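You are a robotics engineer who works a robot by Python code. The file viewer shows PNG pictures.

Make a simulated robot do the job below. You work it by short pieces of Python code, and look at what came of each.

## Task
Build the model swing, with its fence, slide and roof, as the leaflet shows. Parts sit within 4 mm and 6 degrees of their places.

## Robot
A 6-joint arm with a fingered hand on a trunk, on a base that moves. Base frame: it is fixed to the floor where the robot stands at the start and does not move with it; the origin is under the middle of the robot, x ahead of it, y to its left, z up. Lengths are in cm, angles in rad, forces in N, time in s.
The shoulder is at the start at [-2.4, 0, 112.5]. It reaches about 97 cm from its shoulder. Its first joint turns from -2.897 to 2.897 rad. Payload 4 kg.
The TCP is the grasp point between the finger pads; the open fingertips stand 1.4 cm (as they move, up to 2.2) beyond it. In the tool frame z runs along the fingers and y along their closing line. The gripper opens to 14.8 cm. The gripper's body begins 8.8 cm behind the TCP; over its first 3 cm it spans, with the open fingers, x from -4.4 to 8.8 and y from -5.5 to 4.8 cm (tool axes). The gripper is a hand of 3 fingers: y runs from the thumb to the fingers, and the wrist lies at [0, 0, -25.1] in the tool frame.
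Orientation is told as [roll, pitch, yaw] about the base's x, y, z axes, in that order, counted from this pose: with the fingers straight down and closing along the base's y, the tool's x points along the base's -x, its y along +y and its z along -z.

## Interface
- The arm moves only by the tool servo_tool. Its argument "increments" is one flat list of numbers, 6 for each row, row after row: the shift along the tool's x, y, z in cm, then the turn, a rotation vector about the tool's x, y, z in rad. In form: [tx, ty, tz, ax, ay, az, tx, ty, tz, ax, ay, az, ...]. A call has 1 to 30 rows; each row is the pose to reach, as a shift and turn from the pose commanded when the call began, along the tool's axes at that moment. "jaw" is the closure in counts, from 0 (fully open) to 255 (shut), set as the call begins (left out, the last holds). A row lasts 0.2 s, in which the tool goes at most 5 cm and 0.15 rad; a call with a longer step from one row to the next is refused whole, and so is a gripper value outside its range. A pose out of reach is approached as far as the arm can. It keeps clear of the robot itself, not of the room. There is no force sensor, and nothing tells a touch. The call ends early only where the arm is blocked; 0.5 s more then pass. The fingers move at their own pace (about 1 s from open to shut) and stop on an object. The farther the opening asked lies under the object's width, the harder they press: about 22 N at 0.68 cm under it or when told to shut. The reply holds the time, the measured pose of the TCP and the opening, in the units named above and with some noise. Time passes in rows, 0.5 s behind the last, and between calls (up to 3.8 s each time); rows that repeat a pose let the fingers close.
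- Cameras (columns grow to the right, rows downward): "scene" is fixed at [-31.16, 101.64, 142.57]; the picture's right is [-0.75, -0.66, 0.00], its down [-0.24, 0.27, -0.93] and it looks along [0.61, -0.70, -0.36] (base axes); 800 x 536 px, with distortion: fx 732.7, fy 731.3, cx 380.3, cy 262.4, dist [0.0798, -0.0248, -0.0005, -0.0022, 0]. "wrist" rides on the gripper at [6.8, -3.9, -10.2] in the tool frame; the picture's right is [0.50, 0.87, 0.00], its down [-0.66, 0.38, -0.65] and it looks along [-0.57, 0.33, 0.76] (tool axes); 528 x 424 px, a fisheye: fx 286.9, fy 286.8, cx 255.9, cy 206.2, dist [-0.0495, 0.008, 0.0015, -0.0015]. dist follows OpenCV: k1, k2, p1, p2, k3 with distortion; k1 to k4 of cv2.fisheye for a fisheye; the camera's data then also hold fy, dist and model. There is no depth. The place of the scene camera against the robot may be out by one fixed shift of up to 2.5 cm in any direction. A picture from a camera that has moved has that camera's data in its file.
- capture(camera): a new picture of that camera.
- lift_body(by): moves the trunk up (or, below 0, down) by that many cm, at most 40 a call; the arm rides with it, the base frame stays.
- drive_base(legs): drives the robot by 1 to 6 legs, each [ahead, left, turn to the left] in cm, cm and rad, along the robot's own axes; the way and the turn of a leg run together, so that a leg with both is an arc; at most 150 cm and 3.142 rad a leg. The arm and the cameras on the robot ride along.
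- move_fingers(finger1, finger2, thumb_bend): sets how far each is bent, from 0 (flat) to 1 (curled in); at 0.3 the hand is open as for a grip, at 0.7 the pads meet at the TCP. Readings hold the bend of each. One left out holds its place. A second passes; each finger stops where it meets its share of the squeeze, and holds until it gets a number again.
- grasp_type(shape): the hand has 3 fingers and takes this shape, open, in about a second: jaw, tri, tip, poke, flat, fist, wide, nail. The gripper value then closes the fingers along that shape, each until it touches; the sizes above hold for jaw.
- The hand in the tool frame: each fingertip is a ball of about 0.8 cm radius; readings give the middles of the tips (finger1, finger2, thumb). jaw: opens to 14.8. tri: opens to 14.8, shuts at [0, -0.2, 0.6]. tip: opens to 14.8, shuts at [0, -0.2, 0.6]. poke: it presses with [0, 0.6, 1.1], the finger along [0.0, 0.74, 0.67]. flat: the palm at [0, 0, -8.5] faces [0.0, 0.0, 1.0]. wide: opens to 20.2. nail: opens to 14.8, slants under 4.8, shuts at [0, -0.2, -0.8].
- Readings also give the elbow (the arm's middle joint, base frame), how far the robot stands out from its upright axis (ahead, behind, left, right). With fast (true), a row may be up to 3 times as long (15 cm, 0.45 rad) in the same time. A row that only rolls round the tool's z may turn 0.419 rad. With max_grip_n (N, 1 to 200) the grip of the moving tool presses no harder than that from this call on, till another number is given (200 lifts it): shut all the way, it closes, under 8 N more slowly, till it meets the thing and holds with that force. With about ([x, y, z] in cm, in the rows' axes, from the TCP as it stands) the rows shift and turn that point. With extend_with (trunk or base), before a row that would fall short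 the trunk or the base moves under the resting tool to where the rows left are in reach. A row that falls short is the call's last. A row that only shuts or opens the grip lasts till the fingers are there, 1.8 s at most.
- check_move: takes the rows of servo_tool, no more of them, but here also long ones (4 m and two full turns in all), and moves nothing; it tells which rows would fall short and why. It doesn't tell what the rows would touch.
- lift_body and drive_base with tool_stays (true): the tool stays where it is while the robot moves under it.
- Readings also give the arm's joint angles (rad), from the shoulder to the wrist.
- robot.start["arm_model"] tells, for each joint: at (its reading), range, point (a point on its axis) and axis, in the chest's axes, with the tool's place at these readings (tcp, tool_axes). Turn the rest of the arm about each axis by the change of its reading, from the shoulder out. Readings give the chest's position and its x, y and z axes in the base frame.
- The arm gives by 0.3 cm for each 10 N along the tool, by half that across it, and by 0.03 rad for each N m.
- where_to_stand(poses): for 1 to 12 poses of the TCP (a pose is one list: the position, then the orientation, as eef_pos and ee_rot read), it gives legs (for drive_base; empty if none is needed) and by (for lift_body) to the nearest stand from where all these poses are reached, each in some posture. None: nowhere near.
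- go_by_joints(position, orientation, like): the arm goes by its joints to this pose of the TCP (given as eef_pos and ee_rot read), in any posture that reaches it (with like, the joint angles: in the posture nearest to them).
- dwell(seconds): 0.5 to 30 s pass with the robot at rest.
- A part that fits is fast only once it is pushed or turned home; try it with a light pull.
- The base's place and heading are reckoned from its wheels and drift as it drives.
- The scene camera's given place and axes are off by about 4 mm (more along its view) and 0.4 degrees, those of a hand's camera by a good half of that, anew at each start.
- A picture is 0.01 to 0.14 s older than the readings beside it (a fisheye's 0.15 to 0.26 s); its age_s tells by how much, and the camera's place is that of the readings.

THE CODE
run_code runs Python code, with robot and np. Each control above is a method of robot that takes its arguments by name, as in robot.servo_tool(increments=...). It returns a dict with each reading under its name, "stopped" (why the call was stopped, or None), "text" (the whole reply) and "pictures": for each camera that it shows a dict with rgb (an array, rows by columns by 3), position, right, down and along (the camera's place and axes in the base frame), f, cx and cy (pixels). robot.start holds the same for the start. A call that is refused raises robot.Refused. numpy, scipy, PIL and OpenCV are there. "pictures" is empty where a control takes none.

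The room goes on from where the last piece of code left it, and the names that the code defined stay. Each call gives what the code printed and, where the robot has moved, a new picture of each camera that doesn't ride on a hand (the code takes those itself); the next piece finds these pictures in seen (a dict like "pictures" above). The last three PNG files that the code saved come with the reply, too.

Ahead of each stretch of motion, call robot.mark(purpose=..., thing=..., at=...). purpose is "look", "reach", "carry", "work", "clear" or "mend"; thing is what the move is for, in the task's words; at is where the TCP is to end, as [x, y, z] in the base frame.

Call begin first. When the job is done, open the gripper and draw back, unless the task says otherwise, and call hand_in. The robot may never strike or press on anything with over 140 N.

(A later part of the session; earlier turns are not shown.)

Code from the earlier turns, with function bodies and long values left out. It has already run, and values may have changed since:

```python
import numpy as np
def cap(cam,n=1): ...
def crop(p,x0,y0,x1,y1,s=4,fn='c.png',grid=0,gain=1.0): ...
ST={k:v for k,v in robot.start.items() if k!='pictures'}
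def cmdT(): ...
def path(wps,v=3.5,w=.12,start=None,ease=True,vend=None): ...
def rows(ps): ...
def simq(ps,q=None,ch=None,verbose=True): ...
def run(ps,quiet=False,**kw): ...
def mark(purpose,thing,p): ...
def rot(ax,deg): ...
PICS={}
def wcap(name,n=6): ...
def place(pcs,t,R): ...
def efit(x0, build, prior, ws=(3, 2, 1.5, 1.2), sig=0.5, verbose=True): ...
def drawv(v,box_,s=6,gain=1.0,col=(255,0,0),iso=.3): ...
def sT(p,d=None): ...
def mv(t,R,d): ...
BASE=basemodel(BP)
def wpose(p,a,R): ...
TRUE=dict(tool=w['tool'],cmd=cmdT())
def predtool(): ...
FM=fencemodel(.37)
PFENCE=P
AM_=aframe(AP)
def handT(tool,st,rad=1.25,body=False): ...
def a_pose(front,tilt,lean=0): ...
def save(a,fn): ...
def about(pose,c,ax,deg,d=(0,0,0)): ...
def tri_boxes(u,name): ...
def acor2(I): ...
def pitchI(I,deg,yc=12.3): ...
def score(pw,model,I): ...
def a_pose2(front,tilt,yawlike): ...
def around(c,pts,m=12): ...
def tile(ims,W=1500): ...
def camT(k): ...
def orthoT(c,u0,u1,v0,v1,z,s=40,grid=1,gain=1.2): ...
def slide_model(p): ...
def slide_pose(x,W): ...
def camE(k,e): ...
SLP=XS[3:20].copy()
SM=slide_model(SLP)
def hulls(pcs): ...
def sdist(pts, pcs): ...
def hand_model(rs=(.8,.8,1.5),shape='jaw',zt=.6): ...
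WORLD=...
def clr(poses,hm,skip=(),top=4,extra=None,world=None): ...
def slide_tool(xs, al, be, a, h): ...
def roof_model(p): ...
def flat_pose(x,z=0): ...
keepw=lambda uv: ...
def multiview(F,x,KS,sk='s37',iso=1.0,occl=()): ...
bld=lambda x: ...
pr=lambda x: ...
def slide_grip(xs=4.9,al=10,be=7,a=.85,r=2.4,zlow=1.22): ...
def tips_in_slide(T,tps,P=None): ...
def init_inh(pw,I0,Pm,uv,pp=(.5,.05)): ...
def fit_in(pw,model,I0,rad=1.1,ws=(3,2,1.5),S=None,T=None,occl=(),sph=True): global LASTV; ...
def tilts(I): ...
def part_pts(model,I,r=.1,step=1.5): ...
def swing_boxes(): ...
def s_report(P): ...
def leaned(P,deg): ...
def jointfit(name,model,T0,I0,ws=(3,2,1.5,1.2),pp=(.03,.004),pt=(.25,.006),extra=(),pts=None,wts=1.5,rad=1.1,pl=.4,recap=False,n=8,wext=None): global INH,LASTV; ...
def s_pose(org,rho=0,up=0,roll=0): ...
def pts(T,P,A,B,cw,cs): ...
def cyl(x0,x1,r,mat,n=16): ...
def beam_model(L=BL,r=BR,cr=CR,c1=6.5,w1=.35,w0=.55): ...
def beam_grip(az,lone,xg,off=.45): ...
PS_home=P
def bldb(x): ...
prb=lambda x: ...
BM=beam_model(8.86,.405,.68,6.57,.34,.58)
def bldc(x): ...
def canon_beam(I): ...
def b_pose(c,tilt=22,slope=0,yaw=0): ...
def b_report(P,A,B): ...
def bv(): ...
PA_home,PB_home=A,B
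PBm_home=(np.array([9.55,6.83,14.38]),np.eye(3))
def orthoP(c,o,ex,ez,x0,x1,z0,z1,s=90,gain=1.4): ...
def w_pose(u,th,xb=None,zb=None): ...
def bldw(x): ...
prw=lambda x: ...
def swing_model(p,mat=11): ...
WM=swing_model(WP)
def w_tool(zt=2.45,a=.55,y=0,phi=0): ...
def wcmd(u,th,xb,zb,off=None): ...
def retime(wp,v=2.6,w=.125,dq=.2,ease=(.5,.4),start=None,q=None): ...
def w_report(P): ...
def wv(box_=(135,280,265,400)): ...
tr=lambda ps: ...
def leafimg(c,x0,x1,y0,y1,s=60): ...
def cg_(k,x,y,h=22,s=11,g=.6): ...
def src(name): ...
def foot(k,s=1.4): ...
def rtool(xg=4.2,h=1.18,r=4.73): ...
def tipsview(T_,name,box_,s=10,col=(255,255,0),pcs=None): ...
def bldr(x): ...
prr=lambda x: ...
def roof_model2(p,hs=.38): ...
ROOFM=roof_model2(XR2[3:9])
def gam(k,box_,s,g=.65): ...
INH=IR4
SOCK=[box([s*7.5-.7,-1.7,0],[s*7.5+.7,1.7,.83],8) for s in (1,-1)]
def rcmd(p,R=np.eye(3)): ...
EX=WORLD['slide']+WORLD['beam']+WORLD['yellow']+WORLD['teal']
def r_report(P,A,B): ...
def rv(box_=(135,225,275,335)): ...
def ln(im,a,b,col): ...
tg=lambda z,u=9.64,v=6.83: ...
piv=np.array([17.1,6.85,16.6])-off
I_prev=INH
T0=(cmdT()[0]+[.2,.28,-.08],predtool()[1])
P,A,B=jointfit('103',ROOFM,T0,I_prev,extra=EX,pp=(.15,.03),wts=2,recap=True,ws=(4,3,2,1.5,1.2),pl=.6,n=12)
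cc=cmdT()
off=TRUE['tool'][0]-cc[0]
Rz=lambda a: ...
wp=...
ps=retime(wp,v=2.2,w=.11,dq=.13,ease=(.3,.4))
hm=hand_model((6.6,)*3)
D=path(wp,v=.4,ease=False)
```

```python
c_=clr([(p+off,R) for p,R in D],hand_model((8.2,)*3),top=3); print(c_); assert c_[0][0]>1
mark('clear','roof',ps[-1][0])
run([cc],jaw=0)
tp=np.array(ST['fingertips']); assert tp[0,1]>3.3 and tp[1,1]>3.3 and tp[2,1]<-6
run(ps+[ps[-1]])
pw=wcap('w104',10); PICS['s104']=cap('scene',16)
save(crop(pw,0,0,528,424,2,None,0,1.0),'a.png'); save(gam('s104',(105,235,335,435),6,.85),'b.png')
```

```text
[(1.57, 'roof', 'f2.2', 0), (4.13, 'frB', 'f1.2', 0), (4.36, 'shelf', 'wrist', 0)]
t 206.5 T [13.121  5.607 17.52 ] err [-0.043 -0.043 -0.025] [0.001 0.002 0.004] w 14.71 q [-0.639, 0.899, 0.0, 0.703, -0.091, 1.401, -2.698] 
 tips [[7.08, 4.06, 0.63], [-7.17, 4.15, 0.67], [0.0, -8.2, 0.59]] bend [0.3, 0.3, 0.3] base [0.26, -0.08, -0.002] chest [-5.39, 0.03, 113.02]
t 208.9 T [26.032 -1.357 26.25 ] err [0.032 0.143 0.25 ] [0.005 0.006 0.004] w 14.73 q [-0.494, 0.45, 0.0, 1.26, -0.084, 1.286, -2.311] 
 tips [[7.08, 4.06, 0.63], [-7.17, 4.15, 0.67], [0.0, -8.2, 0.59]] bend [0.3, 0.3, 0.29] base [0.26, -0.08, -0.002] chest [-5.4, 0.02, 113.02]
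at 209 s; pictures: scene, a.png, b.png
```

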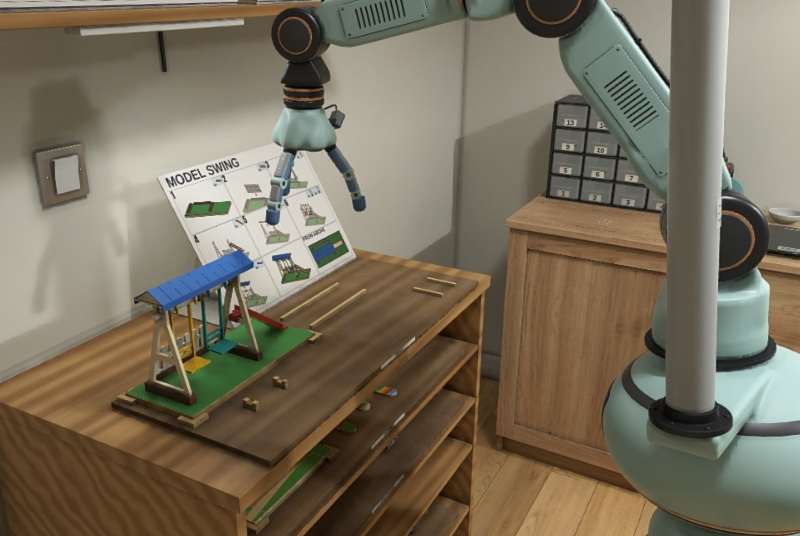

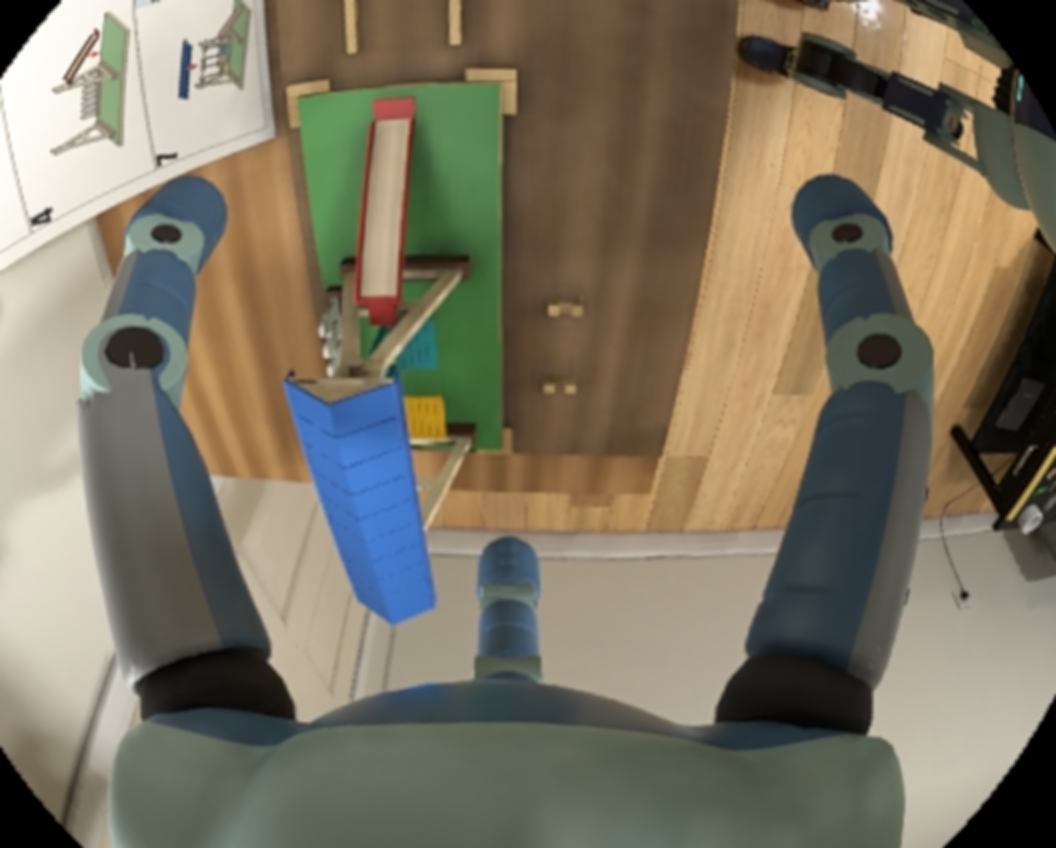

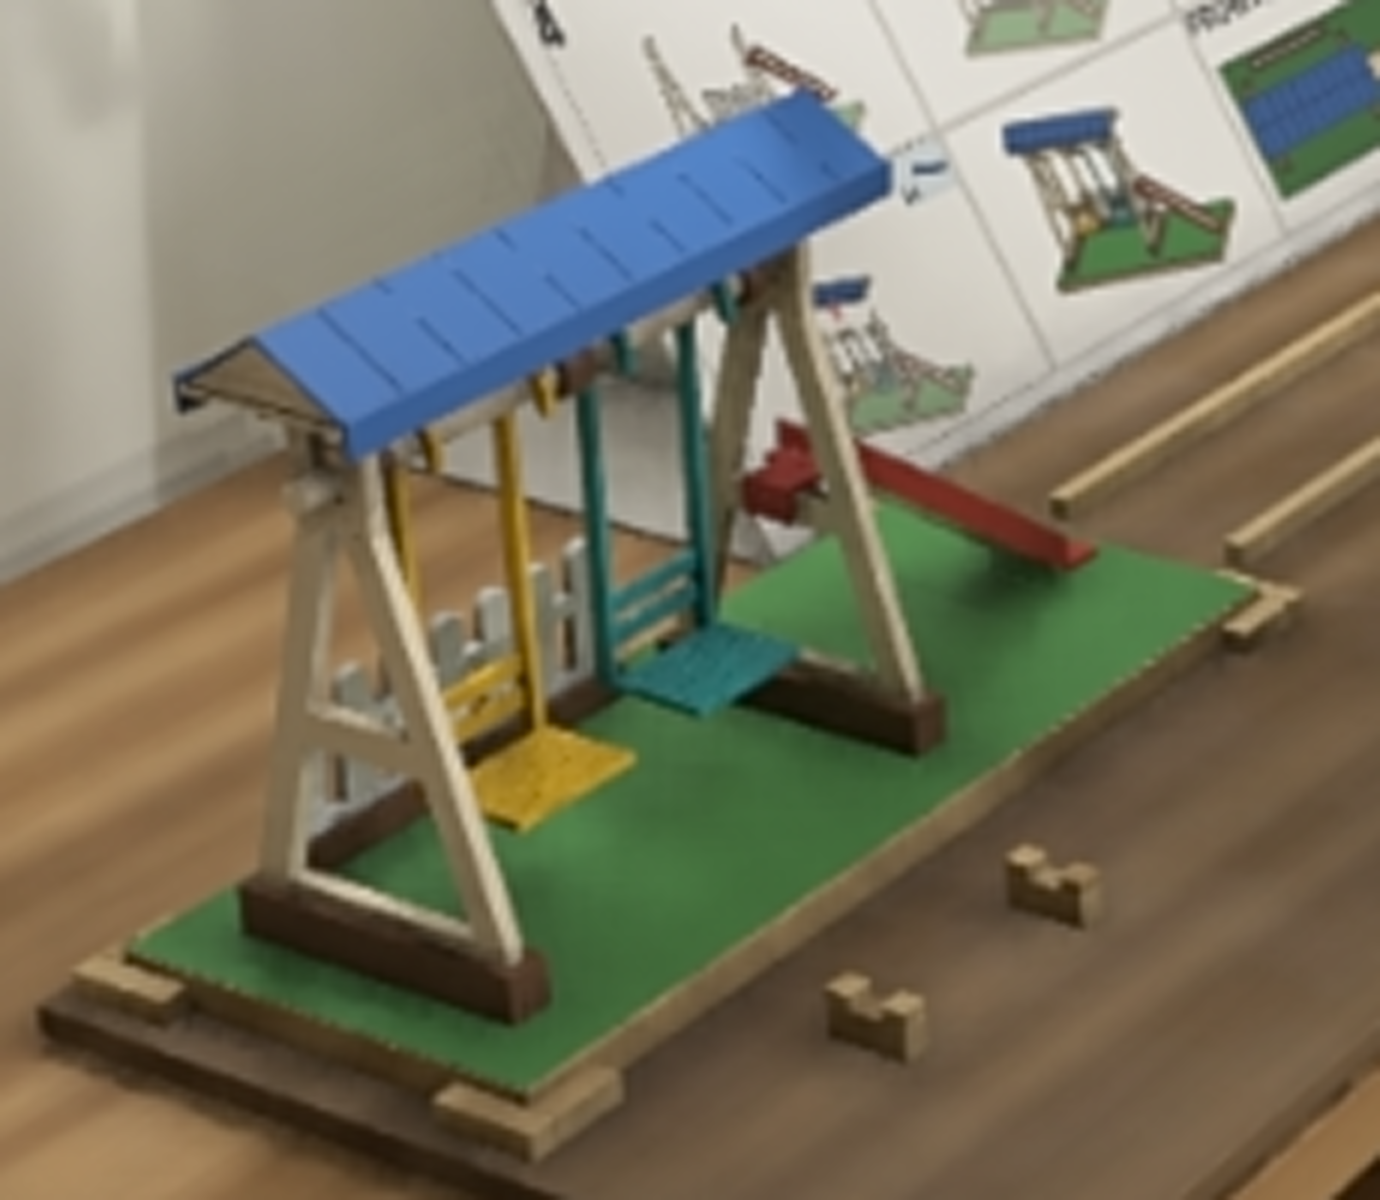

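```python
pw,ps_=PICS['w104'],PICS['s104']; T0=(cmdT()[0]+[.15,.2,-.05],cmdT()[1]); sc_=sT(ps_)
BM0=PBm_home
def geoF(x):
    T_=mv(*T0,x[:6]); R_=mv(np.array([9.5,6.8,15.94]),np.eye(3),x[6:12]); A_=leaned(PA_home,x[12]); B_=leaned(PB_home,x[13])
    Bm=(BM0[0]+[x[14],0,0],BM0[1]); Y=w_pose(6.15+x[15],x[16],9.77+x[17],.96); Tt=w_pose(12.8+x[18],x[19],9.77+x[20],.96); S_=mv(*PS_home,x[21:27]); Fe=mv(*PFENCE,x[27:33])
    return T_,R_,A_,B_,Bm,Y,Tt,S_,Fe
def bldF(x):
    T_,R_,A_,B_,Bm,Y,Tt,S_,Fe=geoF(x)
    F=BASE+place(ROOFM,*R_)+place(AM_,*A_)+place(AM_,*B_)+place(BM,*Bm)+place(WM,*Y)+place(WM,*Tt)+place(SM,*S_)+place(FM,*Fe)
    sc=dict(sc_); sc['cx']=sc_['cx']+x[33]; sc['cy']=sc_['cy']+x[34]
    return [dict(cam=wpose(pw,*T_),pcs=F,sph=handT(T_,pw['st'],1.2),iso=1.2,keep=keepw),dict(cam=sc,pcs=F,iso=1.0,ws=.7,wt=1.5)]
sig=np.r_[[.25]*3,[.006]*3,[.3]*3,[.02]*3,.8,.8,.3,.3,3,.1,.3,3,.1,[.2]*3,[.02]*3,[.15]*3,[.02]*3,.3,.3]
x0=np.zeros(35); x0[12:14]=[-.27,-.8]
xf,sd=efit(x0,bldF,lambda x:x/sig,ws=(4,2.5,1.5,1.2))
T_,R_,A_,B_,Bm,Y,Tt,S_,Fe=geoF(xf); r_report(R_,A_,B_)
print('lean A,B',np.degrees(A_[1][0,1]).round(2),np.degrees(B_[1][0,1]).round(2),'beam',Bm[0].round(2))
print('yellow U %.2f theta %.1f dz %.2f | teal U %.2f theta %.1f dz %.2f'%(6.15+xf[15],xf[16],xf[17],12.8+xf[18],xf[19],xf[20]))
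print('slide',S_[0].round(2),xf[21:24].round(2),np.degrees(xf[24:27]).round(1),'toe',(S_[0]+S_[1]@[SLP[7],SLP[6],0]).round(2)); print('fence',Fe[0].round(2),xf[27:30].round(2),np.degrees(xf[30:33]).round(1))
VV=bldF(xf); save(drawv(VV[0],(130,30,270,320),4,1.1,col=(255,0,255)),'a.png'); save(drawv(VV[1],(115,240,325,425),6,1.2,col=(255,0,255)),'b.png')
save(np.hstack([np.clip(PICS['s0']['rgb'],0,255).astype(np.uint8)[130:536,:520],np.clip(ps_['rgb'],0,255).astype(np.uint8)[130:536,:520]]),'c.png')
```

```text
n,rms px [(1257, 0.37), (1668, 0.45)]
roof [ 9.4   6.81 15.92] rot deg [ 0.48 -0.03  0.02]
A top [ 1.91  6.85 16.77] in roof [-7.49  0.05  0.85]
B top [17.06  6.81 16.8 ] in roof [ 7.67 -0.    0.88]
lean A,B -0.29 0.1 beam [ 9.37  6.83 14.38]
yellow U 6.09 theta 0.2 dz 0.00 | teal U 12.66 theta -0.8 dz -0.00
slide [16.94  6.89  8.  ] [-0.01  0.01  0.01] [ 0.4  0.1 -0.3] toe [28.76  6.79  1.11]
fence [ 9.49 12.09  1.19] [-0.04  0.01 -0.01] [ 2.2  0.  -0.1]
at 209 s; pictures: a.png, b.png, c.png
```

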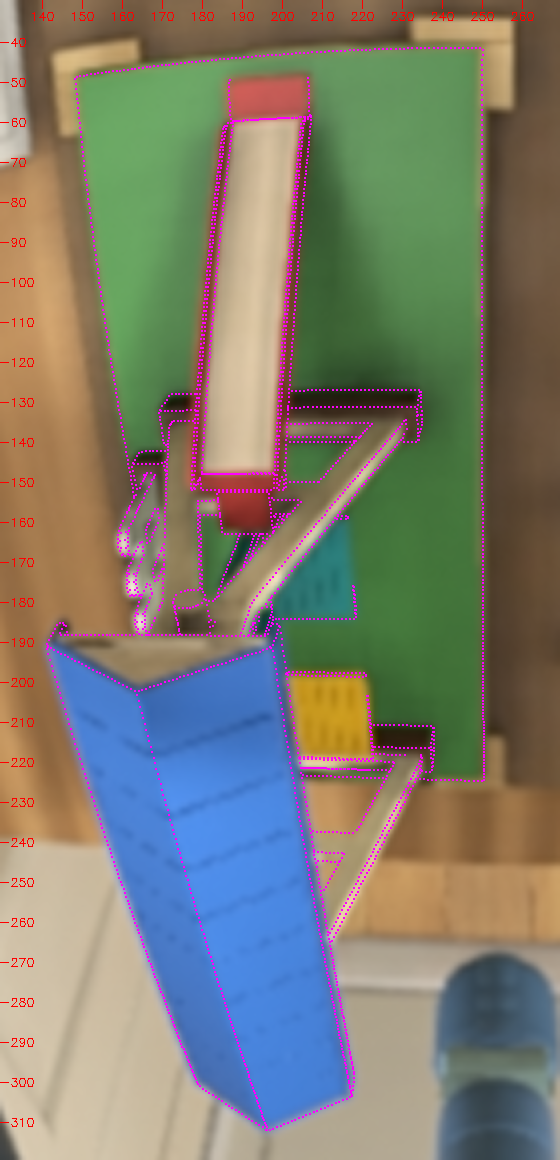

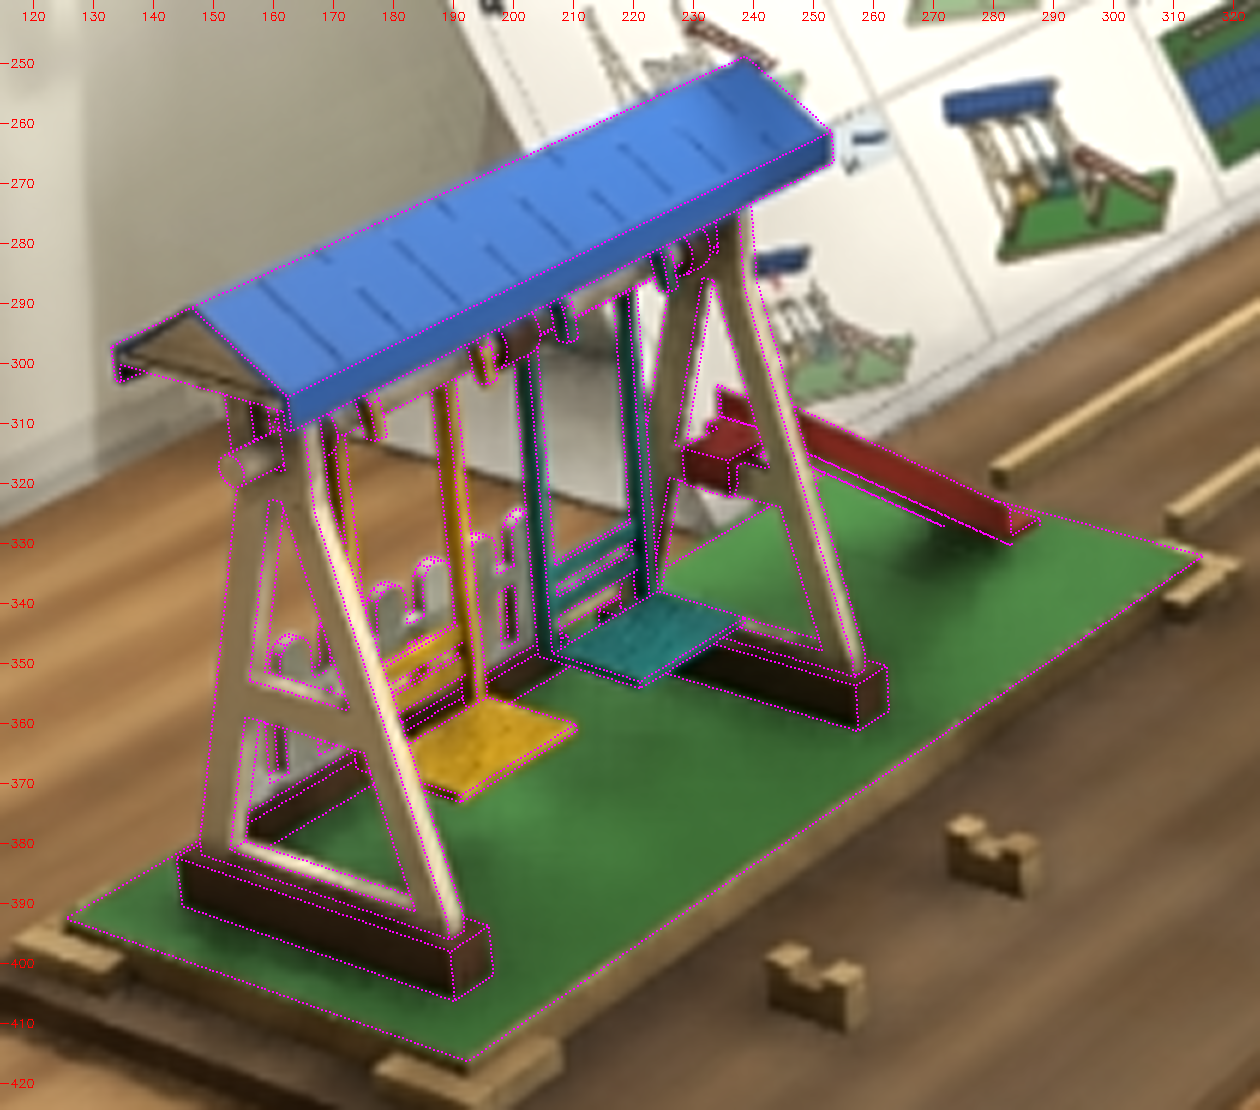

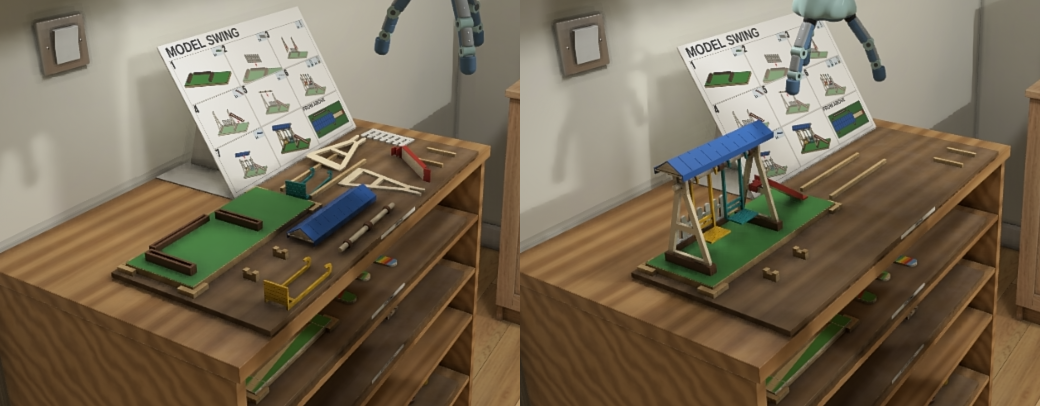

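Request:
hand_in()

```text
Handed in.
```

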